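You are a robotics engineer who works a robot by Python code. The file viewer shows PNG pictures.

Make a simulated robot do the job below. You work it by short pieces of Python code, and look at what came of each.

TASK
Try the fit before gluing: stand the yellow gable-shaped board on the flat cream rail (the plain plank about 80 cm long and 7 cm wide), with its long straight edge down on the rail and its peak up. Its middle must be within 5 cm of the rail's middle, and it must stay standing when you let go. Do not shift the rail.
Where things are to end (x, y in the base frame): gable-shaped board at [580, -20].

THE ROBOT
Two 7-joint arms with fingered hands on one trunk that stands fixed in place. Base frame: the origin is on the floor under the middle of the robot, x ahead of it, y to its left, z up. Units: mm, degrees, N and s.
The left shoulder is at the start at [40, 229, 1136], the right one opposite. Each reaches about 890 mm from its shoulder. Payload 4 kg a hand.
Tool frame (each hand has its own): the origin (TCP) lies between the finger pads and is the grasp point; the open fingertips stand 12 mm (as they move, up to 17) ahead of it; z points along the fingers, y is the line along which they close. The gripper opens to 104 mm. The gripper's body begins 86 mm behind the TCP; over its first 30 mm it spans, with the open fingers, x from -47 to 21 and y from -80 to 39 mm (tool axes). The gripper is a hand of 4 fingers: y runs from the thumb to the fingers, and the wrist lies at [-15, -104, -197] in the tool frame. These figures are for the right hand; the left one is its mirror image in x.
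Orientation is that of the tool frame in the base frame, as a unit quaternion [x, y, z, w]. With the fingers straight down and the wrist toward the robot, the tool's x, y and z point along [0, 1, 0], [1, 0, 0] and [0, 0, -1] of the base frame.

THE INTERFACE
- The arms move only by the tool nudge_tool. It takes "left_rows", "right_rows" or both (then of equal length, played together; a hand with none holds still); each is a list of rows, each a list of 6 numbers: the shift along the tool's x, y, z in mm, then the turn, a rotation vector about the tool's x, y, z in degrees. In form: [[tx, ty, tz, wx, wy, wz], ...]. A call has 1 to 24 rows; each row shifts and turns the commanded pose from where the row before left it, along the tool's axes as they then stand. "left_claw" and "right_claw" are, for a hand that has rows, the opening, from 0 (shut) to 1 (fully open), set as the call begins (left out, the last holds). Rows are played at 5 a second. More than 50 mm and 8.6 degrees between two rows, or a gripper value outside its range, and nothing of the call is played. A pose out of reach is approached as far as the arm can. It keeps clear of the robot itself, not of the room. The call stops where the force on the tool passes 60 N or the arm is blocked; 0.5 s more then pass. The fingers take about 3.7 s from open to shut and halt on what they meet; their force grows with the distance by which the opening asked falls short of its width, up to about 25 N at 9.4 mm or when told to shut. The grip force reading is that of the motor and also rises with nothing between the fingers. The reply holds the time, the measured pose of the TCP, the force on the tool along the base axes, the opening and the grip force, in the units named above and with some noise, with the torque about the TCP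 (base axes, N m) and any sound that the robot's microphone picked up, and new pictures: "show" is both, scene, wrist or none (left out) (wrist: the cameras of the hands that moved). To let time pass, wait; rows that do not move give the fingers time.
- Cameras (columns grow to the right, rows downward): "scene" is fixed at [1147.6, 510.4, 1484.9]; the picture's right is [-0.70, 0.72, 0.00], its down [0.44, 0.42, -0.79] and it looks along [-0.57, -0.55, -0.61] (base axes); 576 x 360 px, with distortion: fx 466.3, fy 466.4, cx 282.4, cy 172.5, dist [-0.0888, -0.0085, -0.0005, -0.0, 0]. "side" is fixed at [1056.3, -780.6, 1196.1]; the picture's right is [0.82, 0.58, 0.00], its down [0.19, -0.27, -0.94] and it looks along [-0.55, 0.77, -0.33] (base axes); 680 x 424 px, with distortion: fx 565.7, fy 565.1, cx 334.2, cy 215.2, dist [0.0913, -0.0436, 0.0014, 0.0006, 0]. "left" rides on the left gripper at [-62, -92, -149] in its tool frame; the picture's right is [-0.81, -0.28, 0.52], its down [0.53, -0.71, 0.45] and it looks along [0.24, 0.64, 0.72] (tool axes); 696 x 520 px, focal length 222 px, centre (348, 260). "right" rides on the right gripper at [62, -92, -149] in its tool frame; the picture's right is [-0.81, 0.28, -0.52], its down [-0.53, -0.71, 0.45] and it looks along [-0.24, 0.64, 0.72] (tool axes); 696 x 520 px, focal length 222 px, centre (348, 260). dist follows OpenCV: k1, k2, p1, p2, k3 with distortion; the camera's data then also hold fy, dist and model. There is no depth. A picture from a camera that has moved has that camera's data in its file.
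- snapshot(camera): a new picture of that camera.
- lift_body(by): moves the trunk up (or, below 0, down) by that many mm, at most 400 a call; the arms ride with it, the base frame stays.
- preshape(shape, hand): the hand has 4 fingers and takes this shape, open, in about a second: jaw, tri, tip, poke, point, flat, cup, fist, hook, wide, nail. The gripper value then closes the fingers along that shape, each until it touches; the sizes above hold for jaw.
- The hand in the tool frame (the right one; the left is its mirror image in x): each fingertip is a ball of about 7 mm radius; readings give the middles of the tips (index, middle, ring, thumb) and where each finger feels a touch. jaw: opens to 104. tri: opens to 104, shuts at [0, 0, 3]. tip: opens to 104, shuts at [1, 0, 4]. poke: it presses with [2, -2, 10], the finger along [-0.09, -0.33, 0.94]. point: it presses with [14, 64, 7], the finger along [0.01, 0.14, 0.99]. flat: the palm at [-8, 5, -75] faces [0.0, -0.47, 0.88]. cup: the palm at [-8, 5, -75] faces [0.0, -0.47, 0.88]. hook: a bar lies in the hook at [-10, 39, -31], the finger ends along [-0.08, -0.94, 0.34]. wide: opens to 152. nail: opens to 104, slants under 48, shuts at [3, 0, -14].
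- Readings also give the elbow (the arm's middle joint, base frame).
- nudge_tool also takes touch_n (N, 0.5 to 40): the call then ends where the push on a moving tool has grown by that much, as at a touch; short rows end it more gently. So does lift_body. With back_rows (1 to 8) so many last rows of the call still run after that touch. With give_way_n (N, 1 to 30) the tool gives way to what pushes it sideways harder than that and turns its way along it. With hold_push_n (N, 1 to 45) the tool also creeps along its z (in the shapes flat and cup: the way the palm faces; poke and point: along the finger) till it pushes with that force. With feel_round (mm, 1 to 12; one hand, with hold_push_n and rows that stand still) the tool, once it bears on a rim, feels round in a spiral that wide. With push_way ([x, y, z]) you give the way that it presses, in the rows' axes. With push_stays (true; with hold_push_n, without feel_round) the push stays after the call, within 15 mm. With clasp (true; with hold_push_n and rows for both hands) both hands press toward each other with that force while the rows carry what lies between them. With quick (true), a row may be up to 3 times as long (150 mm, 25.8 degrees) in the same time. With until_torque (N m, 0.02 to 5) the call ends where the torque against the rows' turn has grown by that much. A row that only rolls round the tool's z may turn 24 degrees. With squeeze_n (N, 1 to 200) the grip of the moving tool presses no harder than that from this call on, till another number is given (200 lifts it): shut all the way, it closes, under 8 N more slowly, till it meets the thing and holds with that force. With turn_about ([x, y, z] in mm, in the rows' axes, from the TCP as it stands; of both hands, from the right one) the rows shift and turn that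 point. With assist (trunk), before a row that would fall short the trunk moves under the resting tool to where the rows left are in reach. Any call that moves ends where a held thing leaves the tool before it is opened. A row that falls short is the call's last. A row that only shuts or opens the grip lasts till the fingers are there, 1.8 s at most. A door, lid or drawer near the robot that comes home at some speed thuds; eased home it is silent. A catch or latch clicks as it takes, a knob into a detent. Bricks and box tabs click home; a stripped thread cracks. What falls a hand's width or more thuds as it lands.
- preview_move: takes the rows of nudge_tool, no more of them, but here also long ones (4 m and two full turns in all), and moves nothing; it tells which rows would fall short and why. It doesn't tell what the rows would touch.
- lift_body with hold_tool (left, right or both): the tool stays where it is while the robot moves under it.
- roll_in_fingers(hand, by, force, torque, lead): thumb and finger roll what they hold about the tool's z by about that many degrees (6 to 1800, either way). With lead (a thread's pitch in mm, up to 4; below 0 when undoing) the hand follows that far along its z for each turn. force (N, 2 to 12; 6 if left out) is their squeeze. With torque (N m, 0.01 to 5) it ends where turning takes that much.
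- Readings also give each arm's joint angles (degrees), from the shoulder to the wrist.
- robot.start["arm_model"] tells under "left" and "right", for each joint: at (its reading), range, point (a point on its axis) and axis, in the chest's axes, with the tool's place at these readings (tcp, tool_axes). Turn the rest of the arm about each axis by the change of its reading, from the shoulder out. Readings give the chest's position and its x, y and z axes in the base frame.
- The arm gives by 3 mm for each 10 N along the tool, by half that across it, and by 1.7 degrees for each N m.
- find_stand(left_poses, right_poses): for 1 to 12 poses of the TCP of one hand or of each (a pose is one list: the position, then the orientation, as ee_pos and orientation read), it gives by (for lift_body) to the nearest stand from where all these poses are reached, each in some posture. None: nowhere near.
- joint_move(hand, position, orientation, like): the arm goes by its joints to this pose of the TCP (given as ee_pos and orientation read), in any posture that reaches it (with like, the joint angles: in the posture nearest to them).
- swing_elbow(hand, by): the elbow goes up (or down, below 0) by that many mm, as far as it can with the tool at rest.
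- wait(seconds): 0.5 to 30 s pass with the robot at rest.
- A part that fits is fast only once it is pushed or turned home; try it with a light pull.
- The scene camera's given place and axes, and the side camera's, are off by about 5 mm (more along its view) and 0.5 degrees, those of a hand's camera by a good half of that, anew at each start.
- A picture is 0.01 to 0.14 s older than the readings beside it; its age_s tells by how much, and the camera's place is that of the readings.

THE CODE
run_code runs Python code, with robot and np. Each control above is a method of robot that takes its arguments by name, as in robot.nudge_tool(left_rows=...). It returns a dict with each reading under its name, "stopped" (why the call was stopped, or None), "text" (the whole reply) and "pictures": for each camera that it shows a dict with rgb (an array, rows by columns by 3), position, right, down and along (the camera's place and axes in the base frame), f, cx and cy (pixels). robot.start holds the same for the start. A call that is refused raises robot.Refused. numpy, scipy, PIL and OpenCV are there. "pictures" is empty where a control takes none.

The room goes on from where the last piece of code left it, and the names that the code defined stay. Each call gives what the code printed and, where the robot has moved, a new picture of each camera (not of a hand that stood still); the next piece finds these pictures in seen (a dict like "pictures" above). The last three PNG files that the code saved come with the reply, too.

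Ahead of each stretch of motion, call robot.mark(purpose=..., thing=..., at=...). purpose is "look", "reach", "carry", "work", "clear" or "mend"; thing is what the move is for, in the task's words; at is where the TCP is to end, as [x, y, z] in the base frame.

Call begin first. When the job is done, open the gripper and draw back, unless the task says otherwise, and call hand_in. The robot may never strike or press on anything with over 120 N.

Request:
begin()

```text
The code runs in /workdir/runs/start0.
time: 0.0
left_ee_pos: [475.3, 209.3, 1065.0]
left_orientation: [0.707, 0.708, 0.0, -0.001]
left_force: [-0.1, 0.3, 0.9]
left_torque: [0.03, -0.02, 0.01]
left_gripper_width: 103.6
left_grip_force: 0.0
left_shape: jaw
left_fingertips: [[-5.8, 57.5, 3.0], [11.6, 58.9, 4.3], [27.8, 60.0, 0.3], [0.2, -59.6, 2.0]]
left_joint angles: [80.4, 52.6, -51.7, 129.0, 67.4, -104.6, 63.9]
left_elbow: [266.6, 486.7, 1116.8]
right_ee_pos: [514.9, -218.9, 1024.8]
right_orientation: [0.708, 0.707, -0.001, 0.001]
right_force: [-0.1, -0.4, 0.9]
right_torque: [-0.01, 0.02, 0.0]
right_gripper_width: 104.0
right_grip_force: 0.1
right_shape: jaw
right_fingertips: [[5.9, 58.2, 2.7], [-10.8, 58.6, 4.5], [-27.9, 59.3, -0.2], [0.7, -59.3, 1.2]]
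right_joint angles: [64.0, 46.5, -39.9, 123.6, 54.5, -106.2, 53.1]
right_elbow: [275.8, -466.2, 1048.8]
trunk travel left (down, up): [-341.0, 166.0]
chest position: [16.1, 0.4, 1134.9]
chest axes: [[0.9999, -0.0002, -0.0136], [0.0002, 1.0, 0.0], [0.0136, 0.0, 0.9999]]
at 0 s; pictures: scene, right, left, side
```

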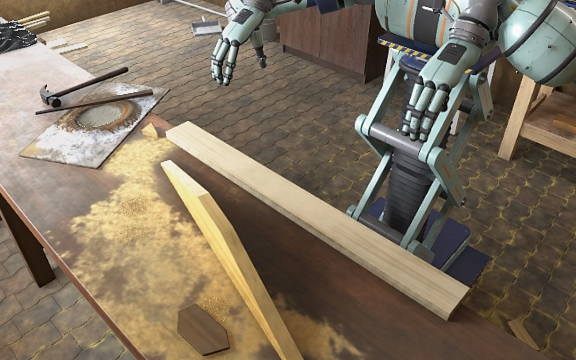

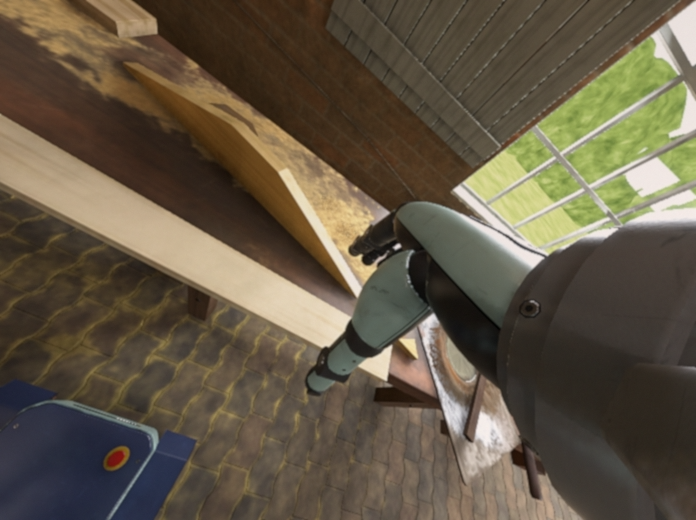

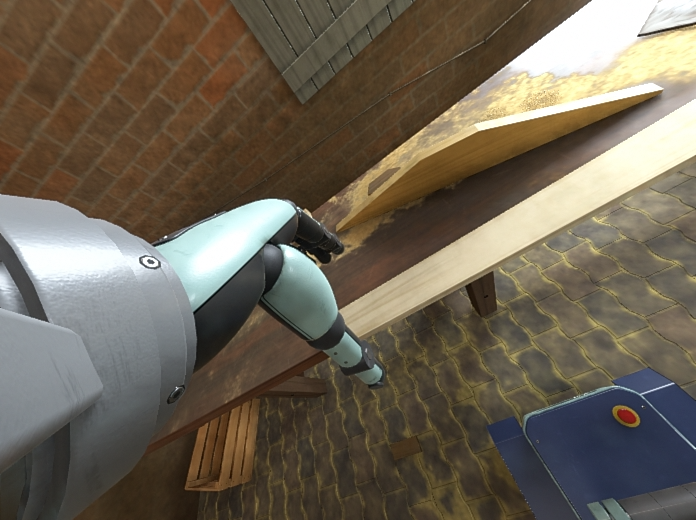

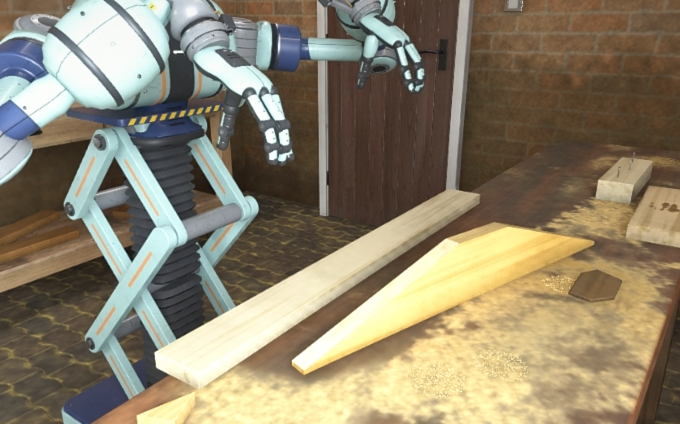

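```python
from PIL import Image
import cv2, os
P=robot.start['pictures']
print(robot.start.keys())
for k,v in P.items():
    print(k,{a:(b if a!='rgb' else b.shape) for a,b in v.items()})
def crop(im,box,s,name):
    x0,y0,x1,y1=box
    c=cv2.resize(im[y0:y1,x0:x1],None,fx=s,fy=s,interpolation=cv2.INTER_CUBIC)
    Image.fromarray(c).save(name)
crop(P['scene']['rgb'],(130,100,490,360),4,'a.png')
crop(P['side']['rgb'],(130,170,630,424),3,'b.png')
crop(P['left']['rgb'],(320,60,696,360),4,'c.png')
print(robot.start['arm_model'])
```

```text
dict_keys(['stopped', 'text', 'time', 'left_ee_pos', 'left_orientation', 'left_force', 'left_torque', 'left_gripper_width', 'left_grip_force', 'left_shape', 'left_fingertips', 'left_joint angles', 'left_elbow', 'right_ee_pos', 'right_orientation', 'right_force', 'right_torque', 'right_gripper_width', 'right_grip_force', 'right_shape', 'right_fingertips', 'right_joint angles', 'right_elbow', 'trunk travel left (down, up)', 'chest position', 'chest axes', 'pictures', 'arm_model'])
scene {'position': array([1147.6,  510.4, 1484.9]), 'right': array([-0.6954,  0.7186,  0.    ]), 'down': array([ 0.4377,  0.4236, -0.793 ]), 'along': array([-0.5699, -0.5515, -0.6092]), 'f': 466.3, 'cx': 282.4, 'cy': 172.5, 'fy': 466.4, 'dist': array([-0.0888, -0.0085, -0.0005, -0.    ,  0.    ]), 'model': 'radial', 'age_s': 0.037, 'rgb': (360, 576, 3)}
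right {'position': array([ 423.4, -157.4, 1172.4]), 'right': array([ 0.2756, -0.8094,  0.5185]), 'down': array([-0.7131, -0.5339, -0.4543]), 'along': array([ 0.6445, -0.2447, -0.7244]), 'f': 222.1, 'cx': 348.0, 'cy': 260.0, 'age_s': 0.02, 'rgb': (520, 696, 3)}
left {'position': array([ 381.9,  145. , 1213.7]), 'right': array([-0.275 , -0.8099, -0.5181]), 'down': array([-0.714 ,  0.5329, -0.454 ]), 'along': array([ 0.6438,  0.245 , -0.7249]), 'f': 222.1, 'cx': 348.0, 'cy': 260.0, 'age_s': 0.038, 'rgb': (520, 696, 3)}
side {'position': array([1056.3, -780.6, 1196.1]), 'right': array([0.8158, 0.5783, 0.    ]), 'down': array([ 0.1917, -0.2705, -0.9434]), 'along': array([-0.5456,  0.7697, -0.3315]), 'f': 565.7, 'cx': 334.2, 'cy': 215.2, 'fy': 565.1, 'dist': array([ 0.0913, -0.0436,  0.0014,  0.0006,  0.    ]), 'model': 'radial', 'age_s': 0.042, 'rgb': (424, 680, 3)}
{'left': {'at': [80.35, 52.63, -51.68, 129.0, 67.35, -104.63, 63.93], 'range': [[-66.0, 170.0], [-23.0, 147.0], [-147.0, 147.0], [2.0, 144.0], [-164.0, 164.0], [-115.0, 115.0], [-172.0, 172.0]], 'point': [[24.6, 157.9, 0.7], [24.6, 228.9, 0.7], [86.6, 311.0, -9.0], [252.9, 488.2, -15.8], [298.4, 410.0, 38.3], [336.1, 223.4, 137.1], [370.4, 223.5, 94.0]], 'axis': [[0.0, -1.0, 0.0], [0.1542, 0.0, 0.988], [-0.5997, -0.7947, 0.0936], [0.3659, -0.3764, -0.8512], [-0.1757, 0.8702, -0.4603], [-0.7025, -0.4384, -0.5606], [-0.6229, -0.0022, 0.7823]], 'slides': [False, False, False, False, False, False, False], 'tcp': [445.8, 208.9, -57.4], 'tool_axes': [[-0.0005, 1.0, 0.0024], [0.9996, 0.0004, 0.0266], [0.0266, 0.0024, -0.9996]]}, 'right': {'at': [64.04, 46.52, -39.91, 123.6, 54.51, -106.16, 53.07], 'range': [[-66.0, 170.0], [-23.0, 147.0], [-147.0, 147.0], [2.0, 144.0], [-164.0, 164.0], [-115.0, 115.0], [-172.0, 172.0]],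 'point': [[24.6, -157.9, 0.7], [24.6, -228.9, 0.7], [89.0, -303.9, -29.6], [261.9, -465.4, -85.1], [318.3, -398.7, -26.1], [378.0, -233.7, 97.3], [412.2, -233.8, 54.3]], 'axis': [[0.0, -1.0, 0.0], [-0.4256, 0.0, -0.9049], [0.6227, -0.7256, -0.2929], [-0.2306, -0.5279, 0.8174], [0.2781, 0.7693, 0.5752], [0.6253, -0.5996, 0.4995], [0.623, -0.002, -0.7822]], 'slides': [False, False, False, False, False, False, False], 'tcp': [487.7, -219.2, -97.1], 'tool_axes': [[0.0, 1.0, -0.0025], [0.9996, 0.0001, 0.0267], [0.0267, -0.0025, -0.9996]]}}
at 0 s; pictures: a.png, b.png, c.png
```

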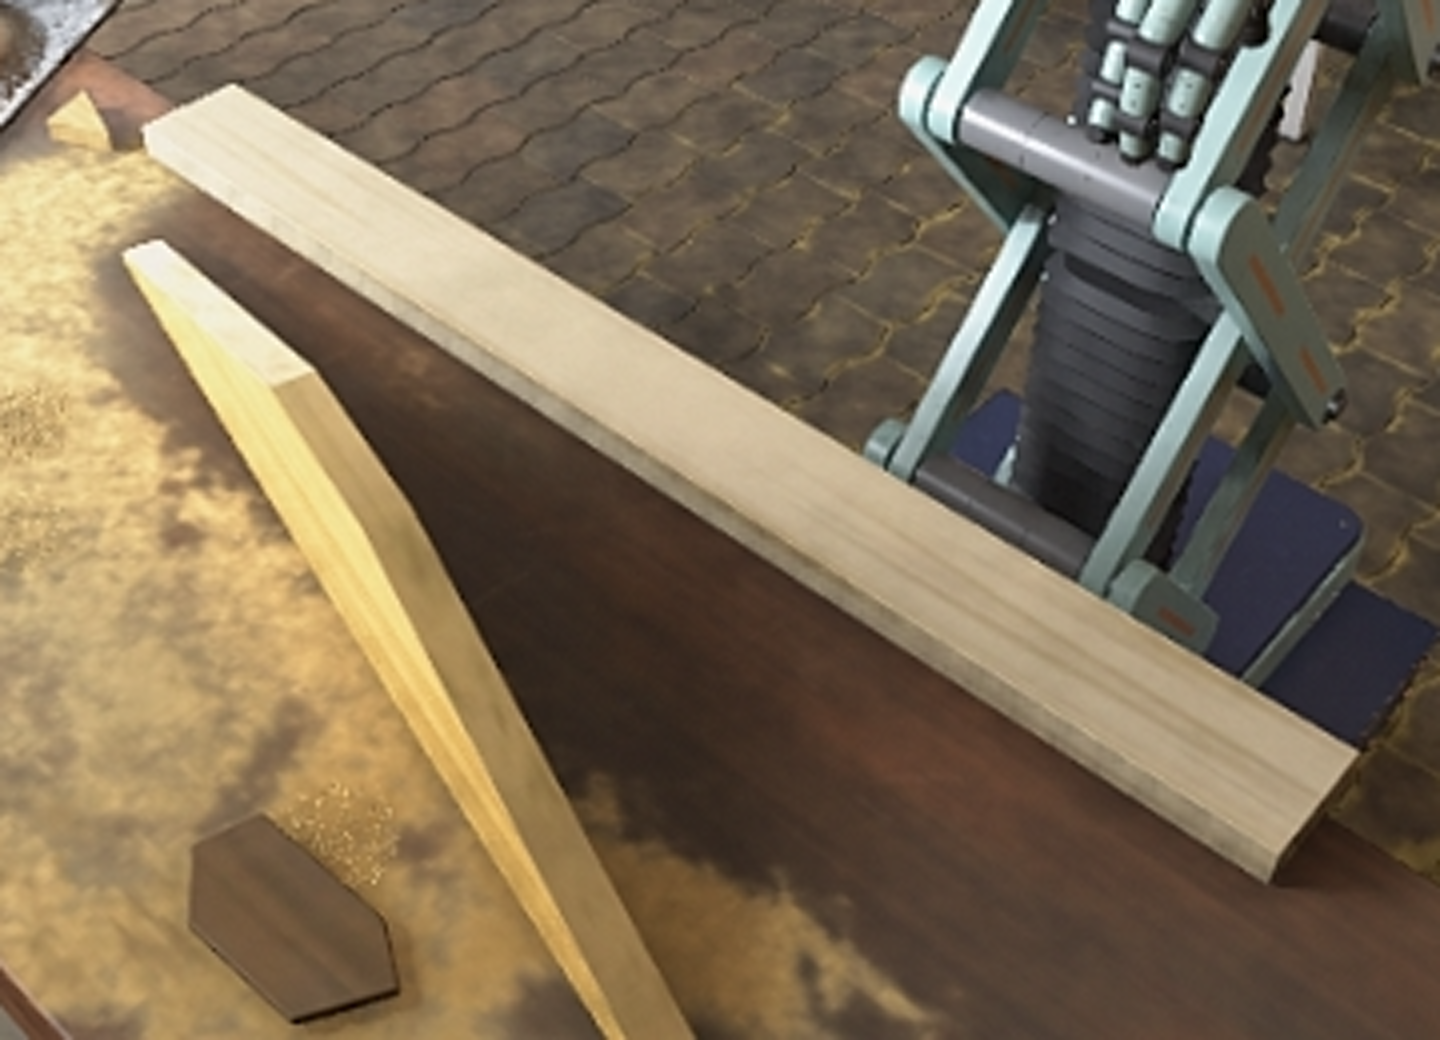

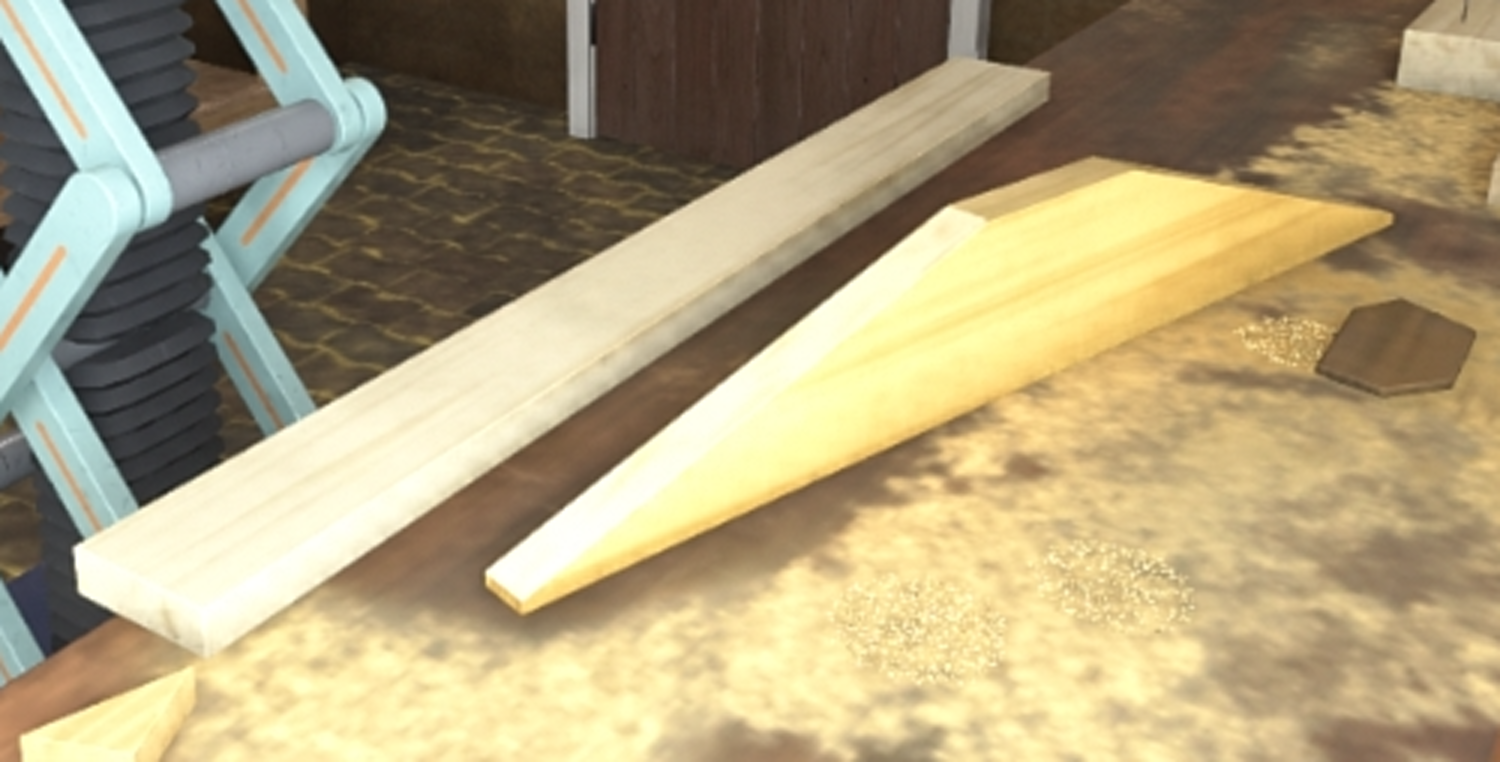

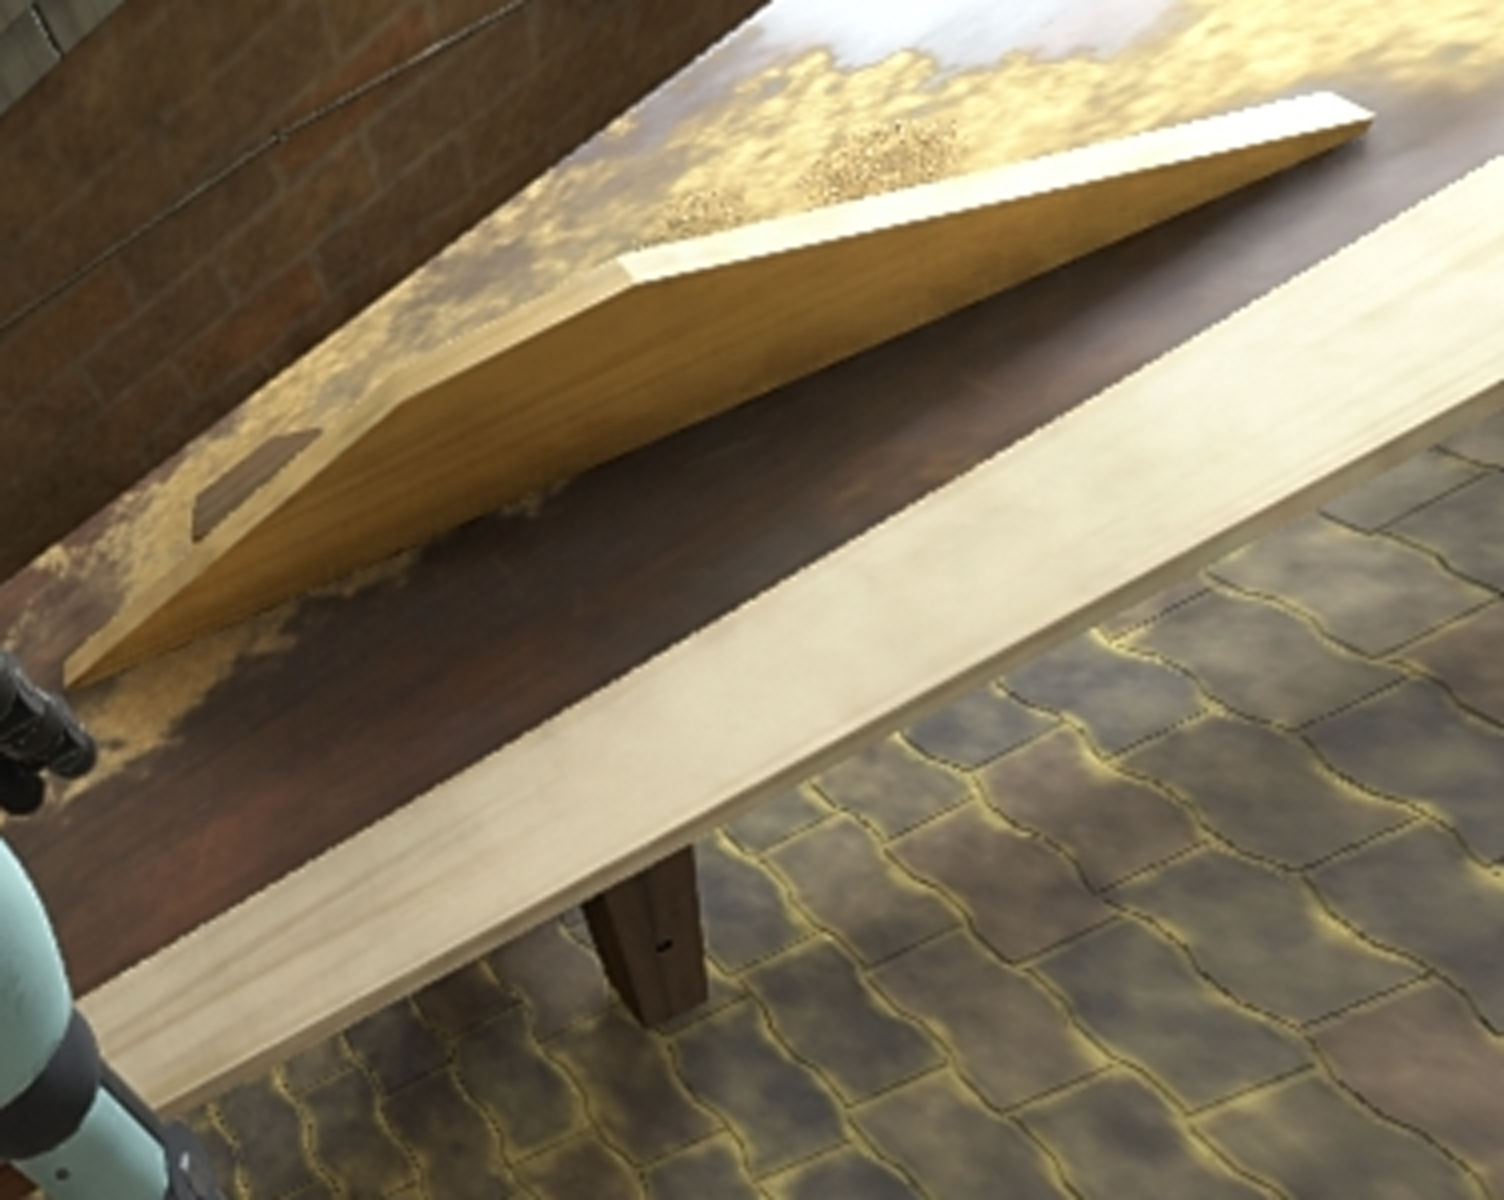

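```python
def ray(c,uv):
    K=np.array([[c['f'],0,c['cx']],[0,c.get('fy',c['f']),c['cy']],[0,0,1.]])
    d=np.array(c.get('dist',np.zeros(5)),float)
    p=cv2.undistortPoints(np.array([[uv]],float),K,d)[0,0]
    v=p[0]*np.array(c['right'])+p[1]*np.array(c['down'])+np.array(c['along'])
    return np.array(c['position'],float),v/np.linalg.norm(v)
def proj(c,X):
    X=np.atleast_2d(np.array(X,float))-c['position']
    Y=np.stack([X@c['right'],X@c['down'],X@c['along']],1)
    K=np.array([[c['f'],0,c['cx']],[0,c.get('fy',c['f']),c['cy']],[0,0,1.]])
    d=np.array(c.get('dist',np.zeros(5)),float)
    return cv2.projectPoints(Y,np.zeros(3),np.zeros(3),K,d)[0][:,0]
def tri(obs,PP=None):
    PP=PP or P
    A=np.zeros((3,3));b=np.zeros(3);rs=[]
    for k,uv in obs.items():
        o,v=ray(PP[k],uv);M=np.eye(3)-np.outer(v,v);A+=M;b+=M@o;rs.append((o,M))
    X=np.linalg.solve(A,b)
    return X.round(1),[round(float(np.linalg.norm(M@(X-o))),1) for o,M in rs]
def onz(c,uv,z):
    o,v=ray(c,uv);return (o+v*(z-o[2])/v[2]).round(1)
A=lambda x,y:(130+(x+.5)/4-.5,100+(y+.5)/4-.5)
B=lambda x,y:(130+(x+.5)/3-.5,170+(y+.5)/3-.5)
C=lambda x,y:(320+(x+.5)/4-.5,60+(y+.5)/4-.5)
pts={
'rail R near top':{'scene':A(234,85),'side':B(76,547)},
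'rail R far top':{'scene':A(144,129),'side':B(203,609)},
'rail R far bot':{'scene':A(146,152),'side':B(207,657)},
'rail L near top':{'scene':A(1361,753),'side':B(957,58)},
'rail L far top':{'scene':A(1281,853),'side':B(1049,72)},
'rail L far bot':{'scene':A(1269,883),'side':B(1048,99)},
'top R far':{'scene':A(273,387),'side':B(988,220),'left':C(616,259)},
'top R near':{'scene':A(315,370),'side':B(950,206),'left':C(637,283)},
'top L far':{'scene':A(366,528),'side':B(1131,170),'left':C(385,381)},
'top L near':{'scene':A(411,505),'side':B(1092,157),'left':C(402,403)},
'tip R far':{'scene':A(123,253),'side':B(521,598),'left':C(1329,91)},
'tip R near':{'scene':A(160,240),'side':B(486,573),'left':C(1375,117)},
'tip L far':{'side':B(1392,213),'left':C(64,660)},
}
for k,o in pts.items(): print(k,*tri(o))
crop(P['right']['rgb'],(90,30,450,400),4,'a.png')
```

```text
rail R near top [ 547.3 -428.9  824.8] [3.3, 3.3]
rail R far top [ 620.4 -429.2  824.4] [2.2, 2.2]
rail R far bot [ 621.6 -430.5  805.6] [2.8, 2.8]
rail L near top [545.3 389.6 824. ] [4.2, 4.2]
rail L far top [618.4 389.3 825.3] [3.6, 3.6]
rail L far bot [619.3 389.3 804.5] [3.7, 3.7]
top R far [772.2 -82.6 899.9] [2.9, 2.9, 0.8]
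top R near [750.2 -77.5 899.9] [3.1, 3.2, 0.2]
top L far [802.3  24.1 899.2] [2.9, 2.9, 1.8]
top L near [779.7  27.7 899.9] [3.3, 3.1, 0.5]
tip R far [ 698.9 -341.4  809.7] [1.9, 2.2, 0.5]
tip R near [ 675.7 -335.2  809.1] [2.9, 2.9, 1.0]
tip L far [880.9 277.2 809.7] [1.1, 1.1]
at 0 s; pictures: a.png
```

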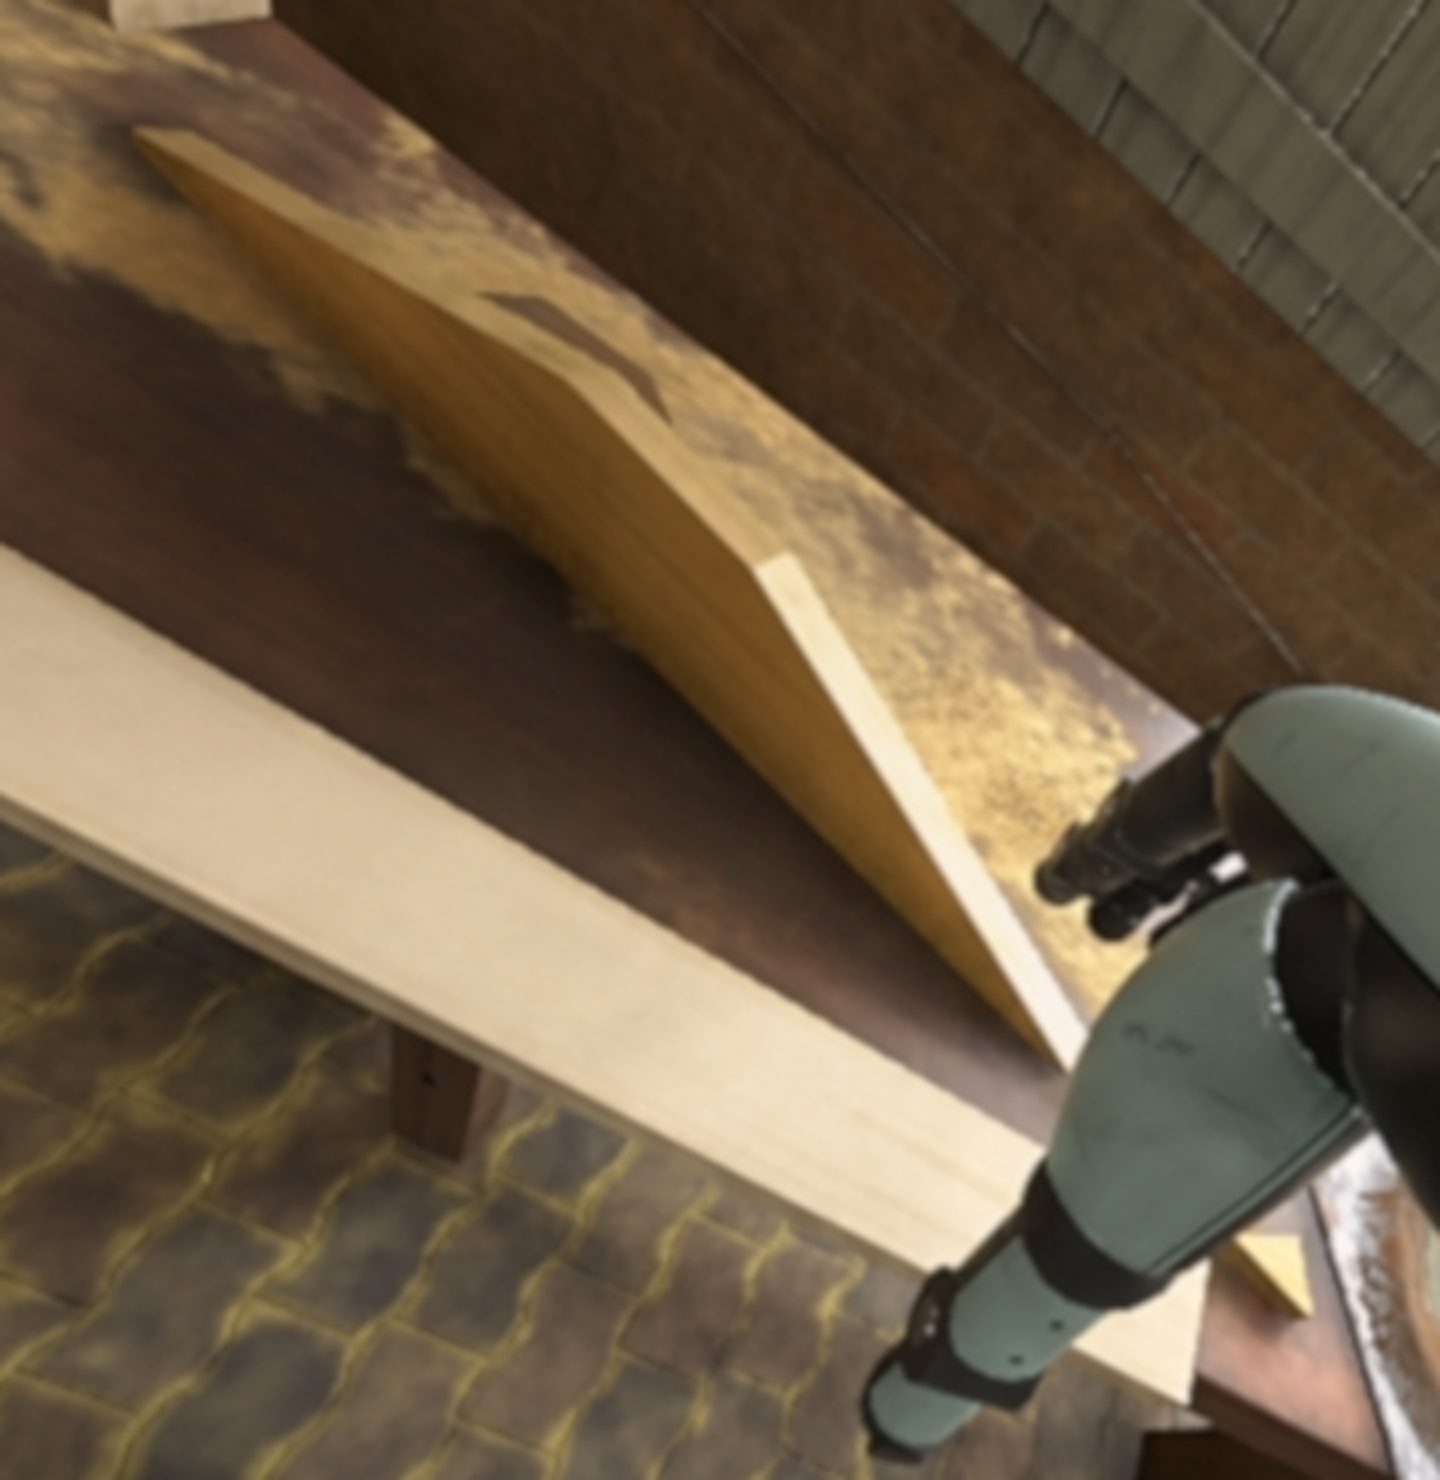

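```python
from scipy.spatial.transform import Rotation as R, Slerp
from scipy.optimize import least_squares
D=lambda x,y:(90+(x+.5)/4-.5,30+(y+.5)/4-.5)
pts['top R far']['right']=D(790,552); pts['top R near']['right']=D(755,569); pts['top L near']['right']=D(566,378)
pts['tip L near']={'right':D(132,128),'left':C(66,684)}
pts['tip L far']['right']=D(190,129)
pts['rail R near top']['right']=D(1188,1404)
def bpts(p):
    cx,cy,yaw,L,l,t,zt,ze=p
    a=np.radians(yaw);n=np.array([np.cos(a),np.sin(a),0]);u=np.array([-np.sin(a),np.cos(a),0]);c=np.array([cx,cy,0])
    o={}
    for s,sn in((-1,'R'),(1,'L')):
        for f,fn in((-1,'near'),(1,'far')):
            o[f'top {sn} {fn}']=c+s*u*l/2+f*n*t/2+[0,0,zt]
            o[f'tip {sn} {fn}']=c+s*u*L/2+f*n*t/2+[0,0,ze]
    return o
def rpts(p):
    cx,cy,yaw,L,w,zt,zb=p
    a=np.radians(yaw);n=np.array([np.cos(a),np.sin(a),0]);u=np.array([-np.sin(a),np.cos(a),0]);c=np.array([cx,cy,0])
    return {f'rail {sn} {fn} {zn}':c+s*u*L/2+f*n*w/2+[0,0,z] for s,sn in((-1,'R'),(1,'L')) for f,fn in((-1,'near'),(1,'far')) for z,zn in((zt,'top'),(zb,'bot'))}
cams=['scene','side','left','right']
def adj(c,d):
    c=dict(c);r=R.from_rotvec(np.radians(d[3:]))
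    c['position']=c['position']+d[:3]
    for k in('right','down','along'):c[k]=r.apply(c[k])
    return c
def res(x):
    M={**bpts(x[:8]),**rpts(x[8:15])};r=[]
    CC={k:adj(P[k],x[15+6*i:21+6*i]) for i,k in enumerate(cams)}
    for n,o in pts.items():
        for k,uv in o.items(): r+=list((proj(CC[k],M[n])[0]-uv)/0.6)
    for i,k in enumerate(cams):
        s=1 if i<2 else .55
        r+=list(x[15+6*i:18+6*i]/(4*s))+list(x[18+6*i:21+6*i]/(.35*s))
    return np.array(r)
x0=np.r_[776,-27,-16.4,645,110,23,900,809, 583,-20,0,818,73,824,804,np.zeros(24)]
S=least_squares(res,x0,loss='soft_l1')
np.set_printoptions(suppress=True,precision=2,linewidth=150)
print(S.x[:8],S.x[8:15],S.x[15:].reshape(4,6),np.abs(S.fun).max(),sep='\n')
print(np.sqrt(np.diag(np.linalg.inv(S.jac.T@S.jac)))[:15])
BP=S.x[:8];RP=S.x[8:15];DC={k:S.x[15+6*i:21+6*i] for i,k in enumerate(cams)}
R0=R.from_matrix(np.array([[0,1,0],[1,0,0],[0,0,-1.]]).T)
Rz=lambda a:R.from_euler('z',a,degrees=True)
def rows_from(p,r,poses):
    rows=[];p=np.array(p,float)
    for q,s in poses:
        rows.append(list(r.inv().apply(np.array(q)-p))+list(np.degrees((r.inv()*s).as_rotvec())));p=np.array(q,float);r=s
    return [[float(v) for v in w] for w in rows]
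Rg=Rz(BP[2])*R0
for h in('left','right'):
    p=robot.start[h+'_ee_pos'];r=R.from_quat(robot.start[h+'_orientation'])
    poses=[([BP[0],BP[1],945],Rg),([BP[0],BP[1],872],Rg),([BP[0],BP[1],925],Rg),([582,-20,925],R0),([582,-20,892],R0),([582,-20,990],R0)]
    print(h,robot.preview_move(**{h+'_rows':rows_from(p,r,poses)})['text'])
    print(robot.find_stand(**{h+'_poses':[[float(v) for v in list(q)+list(s.as_quat())] for q,s in poses]})['text'])
```

```text
[774.78 -25.22 -16.14 644.99 109.56  23.57 900.08 810.31]
[581.27 -17.48   0.01 818.25  73.02 825.23 804.83]
[[ 2.1  -0.3  -1.13  0.05 -0.05 -0.24]
 [-1.45  1.79  1.86 -0.01  0.21  0.04]
 [-1.97  0.77  0.49  0.01  0.09  0.21]
 [ 1.65 -1.32 -0.69 -0.21  0.02 -0.11]]
2.5277363524375573
[2.37 1.86 0.17 2.82 0.92 0.59 2.17 2.51 2.65 2.11 0.18 3.09 0.91 2.64 2.74]
left left hand would fall short: row 1, 2, 3 (row 1: the arm is stretched; short by 8.0 mm and 0.0 degrees; another posture of the arm reaches the last pose; with assist the robot looks for a place from which the rows are in reach)
left fingertips at the last pose, as now bent (base frame): [[638.0, -26.0, 988.0], [639.0, -9.0, 987.0], [640.0, 8.0, 991.0], [521.0, -20.0, 988.0]]
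by: None
right right hand would fall short: row 1, 2, 3 (row 1: the arm is stretched; short by 4.0 mm and 0.0 degrees; another posture of the arm reaches the last pose; with assist the robot looks for a place from which the rows are in reach)
right fingertips at the last pose, as now bent (base frame): [[639.0, -14.0, 987.0], [640.0, -31.0, 986.0], [640.0, -48.0, 990.0], [522.0, -20.0, 988.0]]
by: None
at 0 s; pictures: scene, side
```

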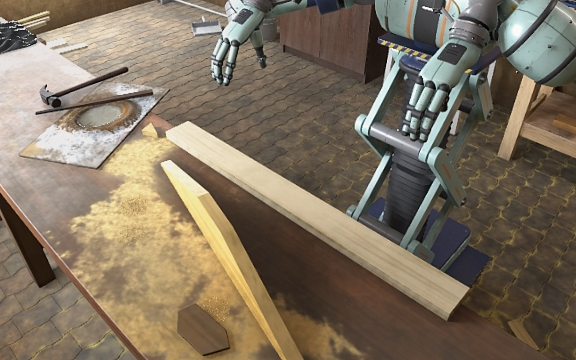

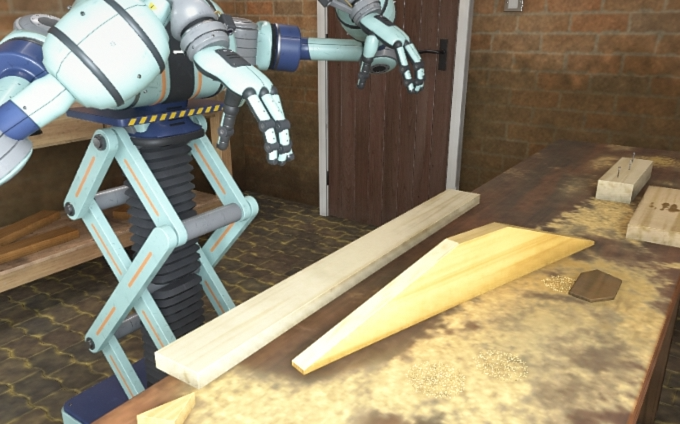

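```python
Ry=lambda a:R.from_euler('y',a,degrees=True)
h='right'
p=robot.start[h+'_ee_pos'];r=R.from_quat(robot.start[h+'_orientation'])
for t in (8,12,16,20,25):
    Rg=Rz(BP[2])*R0*Ry(t);Rp=R0*Ry(t)
    print(t,Rg.apply([0,0,1]), Rg.apply([-15,-104,-197])+[BP[0],BP[1],872])
    poses=[([BP[0],BP[1],945],Rg),([BP[0],BP[1],872],Rg),([BP[0],BP[1],925],Rg),([581,-20,925],Rp),([581,-20,892],Rp),([581,-40,990],Rp)]
    print(robot.preview_move(**{h+'_rows':rows_from(p,r,poses)})['text'])
```

```text
8 [ 0.04  0.13 -0.99] [ 663.13  -36.92 1065.  ]
every row is in reach
right fingertips at the last pose, as now bent (base frame): [[638.0, -34.0, 988.0], [639.0, -51.0, 985.0], [639.0, -68.0, 986.0], [521.0, -40.0, 988.0]]
12 [ 0.06  0.2  -0.98] [ 659.41  -49.75 1061.58]
every row is in reach
right fingertips at the last pose, as now bent (base frame): [[638.0, -34.0, 988.0], [639.0, -50.0, 984.0], [639.0, -68.0, 984.0], [521.0, -40.0, 988.0]]
16 [ 0.08  0.26 -0.96] [ 655.77  -62.33 1057.23]
every row is in reach
right fingertips at the last pose, as now bent (base frame): [[638.0, -34.0, 989.0], [639.0, -50.0, 983.0], [639.0, -67.0, 982.0], [521.0, -40.0, 988.0]]
20 [ 0.1   0.33 -0.94] [ 652.23  -74.58 1051.99]
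every row is in reach
right fingertips at the last pose, as now bent (base frame): [[638.0, -34.0, 989.0], [639.0, -49.0, 983.0], [639.0, -67.0, 981.0], [521.0, -40.0, 988.0]]
25 [ 0.12  0.41 -0.91] [ 647.96  -89.35 1044.2 ]
every row is in reach
right fingertips at the last pose, as now bent (base frame): [[638.0, -34.0, 990.0], [639.0, -49.0, 982.0], [639.0, -66.0, 978.0], [521.0, -40.0, 988.0]]
at 0 s; pictures: scene, side
```

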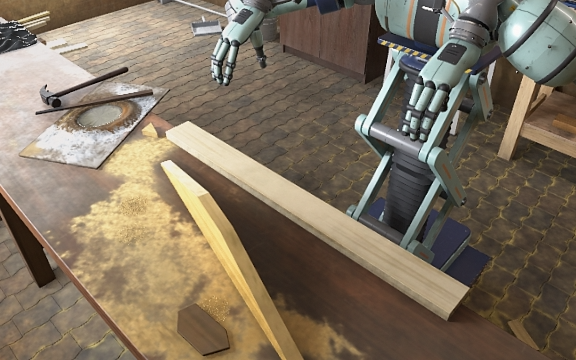

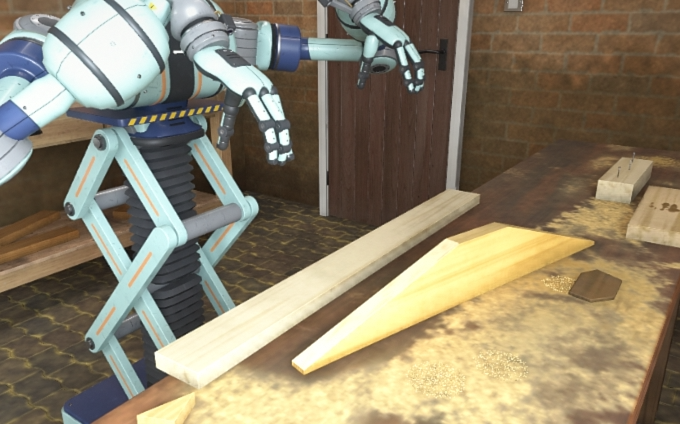

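```python
T=12
Rg=Rz(BP[2])*R0*Ry(T);Rp=R0*Ry(T)
cmd_p=np.array(robot.start['right_ee_pos'],float);cmd_r=R.from_quat(robot.start['right_orientation'])
from math import comb
def curve(ctrl,r1,n,rs=(0,1)):
    ctrl=[cmd_p]+[np.array(c,float) for c in ctrl];m=len(ctrl)-1
    sl=Slerp([0,1],R.concatenate([cmd_r,r1]));o=[]
    for i in range(1,n+1):
        s=i/n;s=s*s*(3-2*s)
        o.append((sum(comb(m,k)*s**k*(1-s)**(m-k)*c for k,c in enumerate(ctrl)),sl(float(np.clip((s-rs[0])/(rs[1]-rs[0]),0,1)))))
    return o
def go(poses,**kw):
    global cmd_p,cmd_r,last
    last=robot.nudge_tool(right_rows=rows_from(cmd_p,cmd_r,poses),**kw)
    cmd_p,cmd_r=np.array(poses[-1][0],float),poses[-1][1]
    print(last['text']);return last
pre=[BP[0],BP[1],935]
poses=curve([[BP[0]-15,BP[1]-12,1000],pre],Rg,13,(0,.9))
print(np.array(rows_from(cmd_p,cmd_r,poses)))
pv=robot.preview_move(right_rows=rows_from(cmd_p,cmd_r,poses))['text'];print(pv)
if 'every row is in reach' in pv:
    robot.mark(purpose='reach',thing='yellow gable-shaped board',at=[float(BP[0]),float(BP[1]),872.])
    go(poses,right_claw=0.62)
```

```text
[[ 6.09  8.17  0.83 -0.03  0.23  0.3 ]
 [16.54 21.98  2.51 -0.09  0.63  0.83]
 [24.17 31.22  4.47 -0.13  0.96  1.27]
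 [28.75 35.6   6.78 -0.17  1.22  1.61]
 [30.25 35.59  9.23 -0.19  1.4   1.85]
 [28.84 32.13 11.48 -0.21  1.51  2.  ]
 [25.04 26.47 13.14 -0.21  1.55  2.05]
 [19.61 19.86 13.9  -0.21  1.51  2.  ]
 [13.56 13.45 13.56 -0.19  1.4   1.85]
 [ 7.92  8.04 12.1  -0.17  1.22  1.61]
 [ 3.57  4.1   9.63 -0.06  0.47  0.63]
 [ 1.04  1.69  6.3   0.    0.    0.  ]
 [ 0.13  0.42  2.25  0.    0.    0.  ]]
every row is in reach
right fingertips at the last pose, as now bent (base frame): [[831.0, -35.0, 934.0], [828.0, -51.0, 929.0], [823.0, -68.0, 930.0], [717.0, -9.0, 933.0]]
time: 3.0
left_ee_pos: [475.4, 209.8, 1064.7]
left_orientation: [0.707, 0.708, 0.0, -0.002]
left_force: [0.4, -0.7, -0.5]
left_torque: [-0.02, 0.05, 0.02]
left_gripper_width: 103.6
left_grip_force: 0.1
left_shape: jaw
left_fingertips: [[-5.8, 57.5, 3.0], [11.6, 58.9, 4.3], [27.8, 60.0, 0.3], [0.2, -59.6, 2.0]]
left_joint angles: [80.4, 52.6, -51.7, 129.0, 67.4, -104.7, 63.9]
left_elbow: [266.6, 486.7, 1116.8]
right_ee_pos: [774.4, -25.6, 934.2]
right_orientation: [0.795, 0.598, 0.082, -0.061]
right_force: [1.3, 1.1, -0.2]
right_torque: [-0.03, 0.0, -0.01]
right_gripper_width: 65.6
right_grip_force: 0.1
right_shape: jaw
right_fingertips: [[6.0, 39.0, 4.3], [-11.3, 38.9, 4.2], [-26.8, 40.3, 0.0], [-0.1, -40.5, 3.6]]
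right_joint angles: [76.5, 1.4, -54.5, 46.8, 31.3, -72.7, 57.2]
right_elbow: [381.2, -213.4, 1071.7]
right joints allow a turn about the tool's z of: [10.0, -50.0]
trunk travel left (down, up): [-341.0, 166.0]
chest position: [16.3, 0.5, 1134.5]
chest axes: [[0.9999, -0.0002, -0.0137], [0.0002, 1.0, -0.0001], [0.0137, 0.0001, 0.9999]]
at 3 s; pictures: scene, right, side
```

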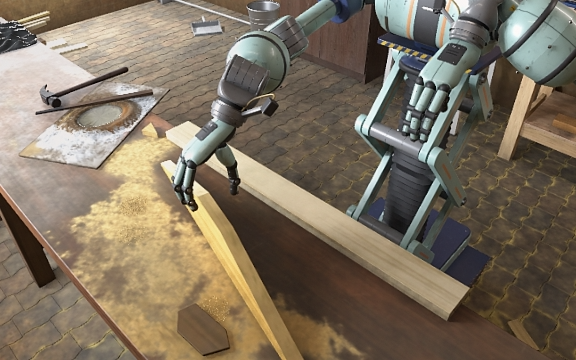

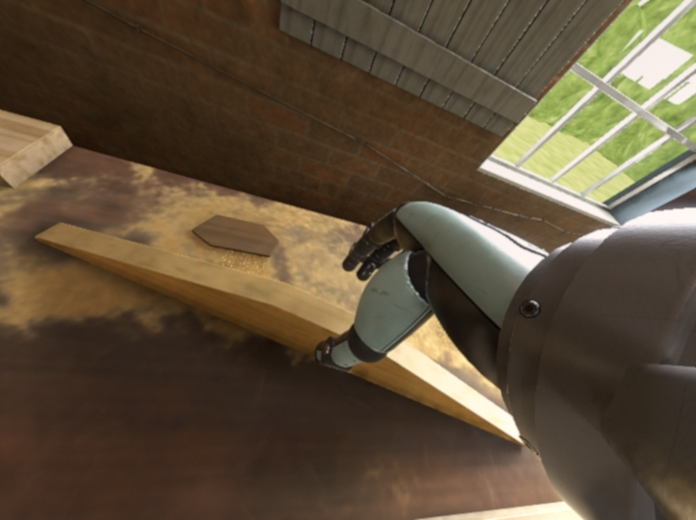

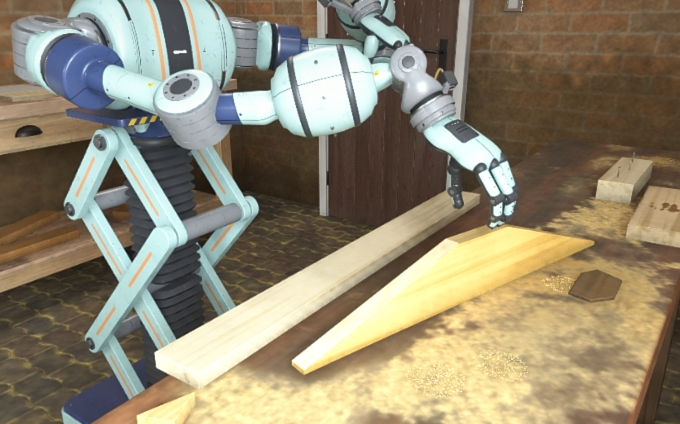

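```python
def bedges(p,zb=None):
    M=bpts(p);E=[]
    for f in('near','far'):
        ch=[M['tip R '+f]-[0,0,6],M['tip R '+f],M['top R '+f],M['top L '+f],M['tip L '+f],M['tip L '+f]-[0,0,6]]
        E+=list(zip(ch,ch[1:]+ch[:1]))
    for k in('tip R','top R','top L','tip L'):E.append((M[k+' near'],M[k+' far']))
    return E
def redges(p):
    M=rpts(p);ch=[M['rail R near top'],M['rail R far top'],M['rail L far top'],M['rail L near top']]
    return list(zip(ch,ch[1:]+ch[:1]))
def over(k,box,s,name,E,tips=None,pics=None):
    c=adj((pics or seen)[k],DC[k]) if k in('scene','side') else (pics or seen)[k]
    x0,y0,x1,y1=box
    im=cv2.resize(c['rgb'][y0:y1,x0:x1],None,fx=s,fy=s,interpolation=cv2.INTER_CUBIC).copy()
    f=lambda X:tuple(int(round(v)) for v in((proj(c,X)[0]-[x0,y0]+.5)*s-.5))
    for a,b in E:
        for t in np.linspace(0,1,max(3,int(np.linalg.norm(b-a)/8))):cv2.circle(im,f(a+(b-a)*t),1,(255,0,0),-1)
    if tips is not None:
        for t in tips:cv2.circle(im,f(t),4,(0,255,0),1)
    Image.fromarray(im).save(name)
def tipsw(r):return R.from_quat(r['right_orientation']).apply(r['right_fingertips'])+r['right_ee_pos']
E=bedges(BP)
over('right',(20,180,560,470),3,'a.png',E,tipsw(last))
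over('scene',(140,130,300,280),6,'b.png',E,tipsw(last))
over('side',(400,160,610,300),6,'c.png',E,tipsw(last))
```

```text
at 3 s; pictures: a.png, b.png, c.png
```

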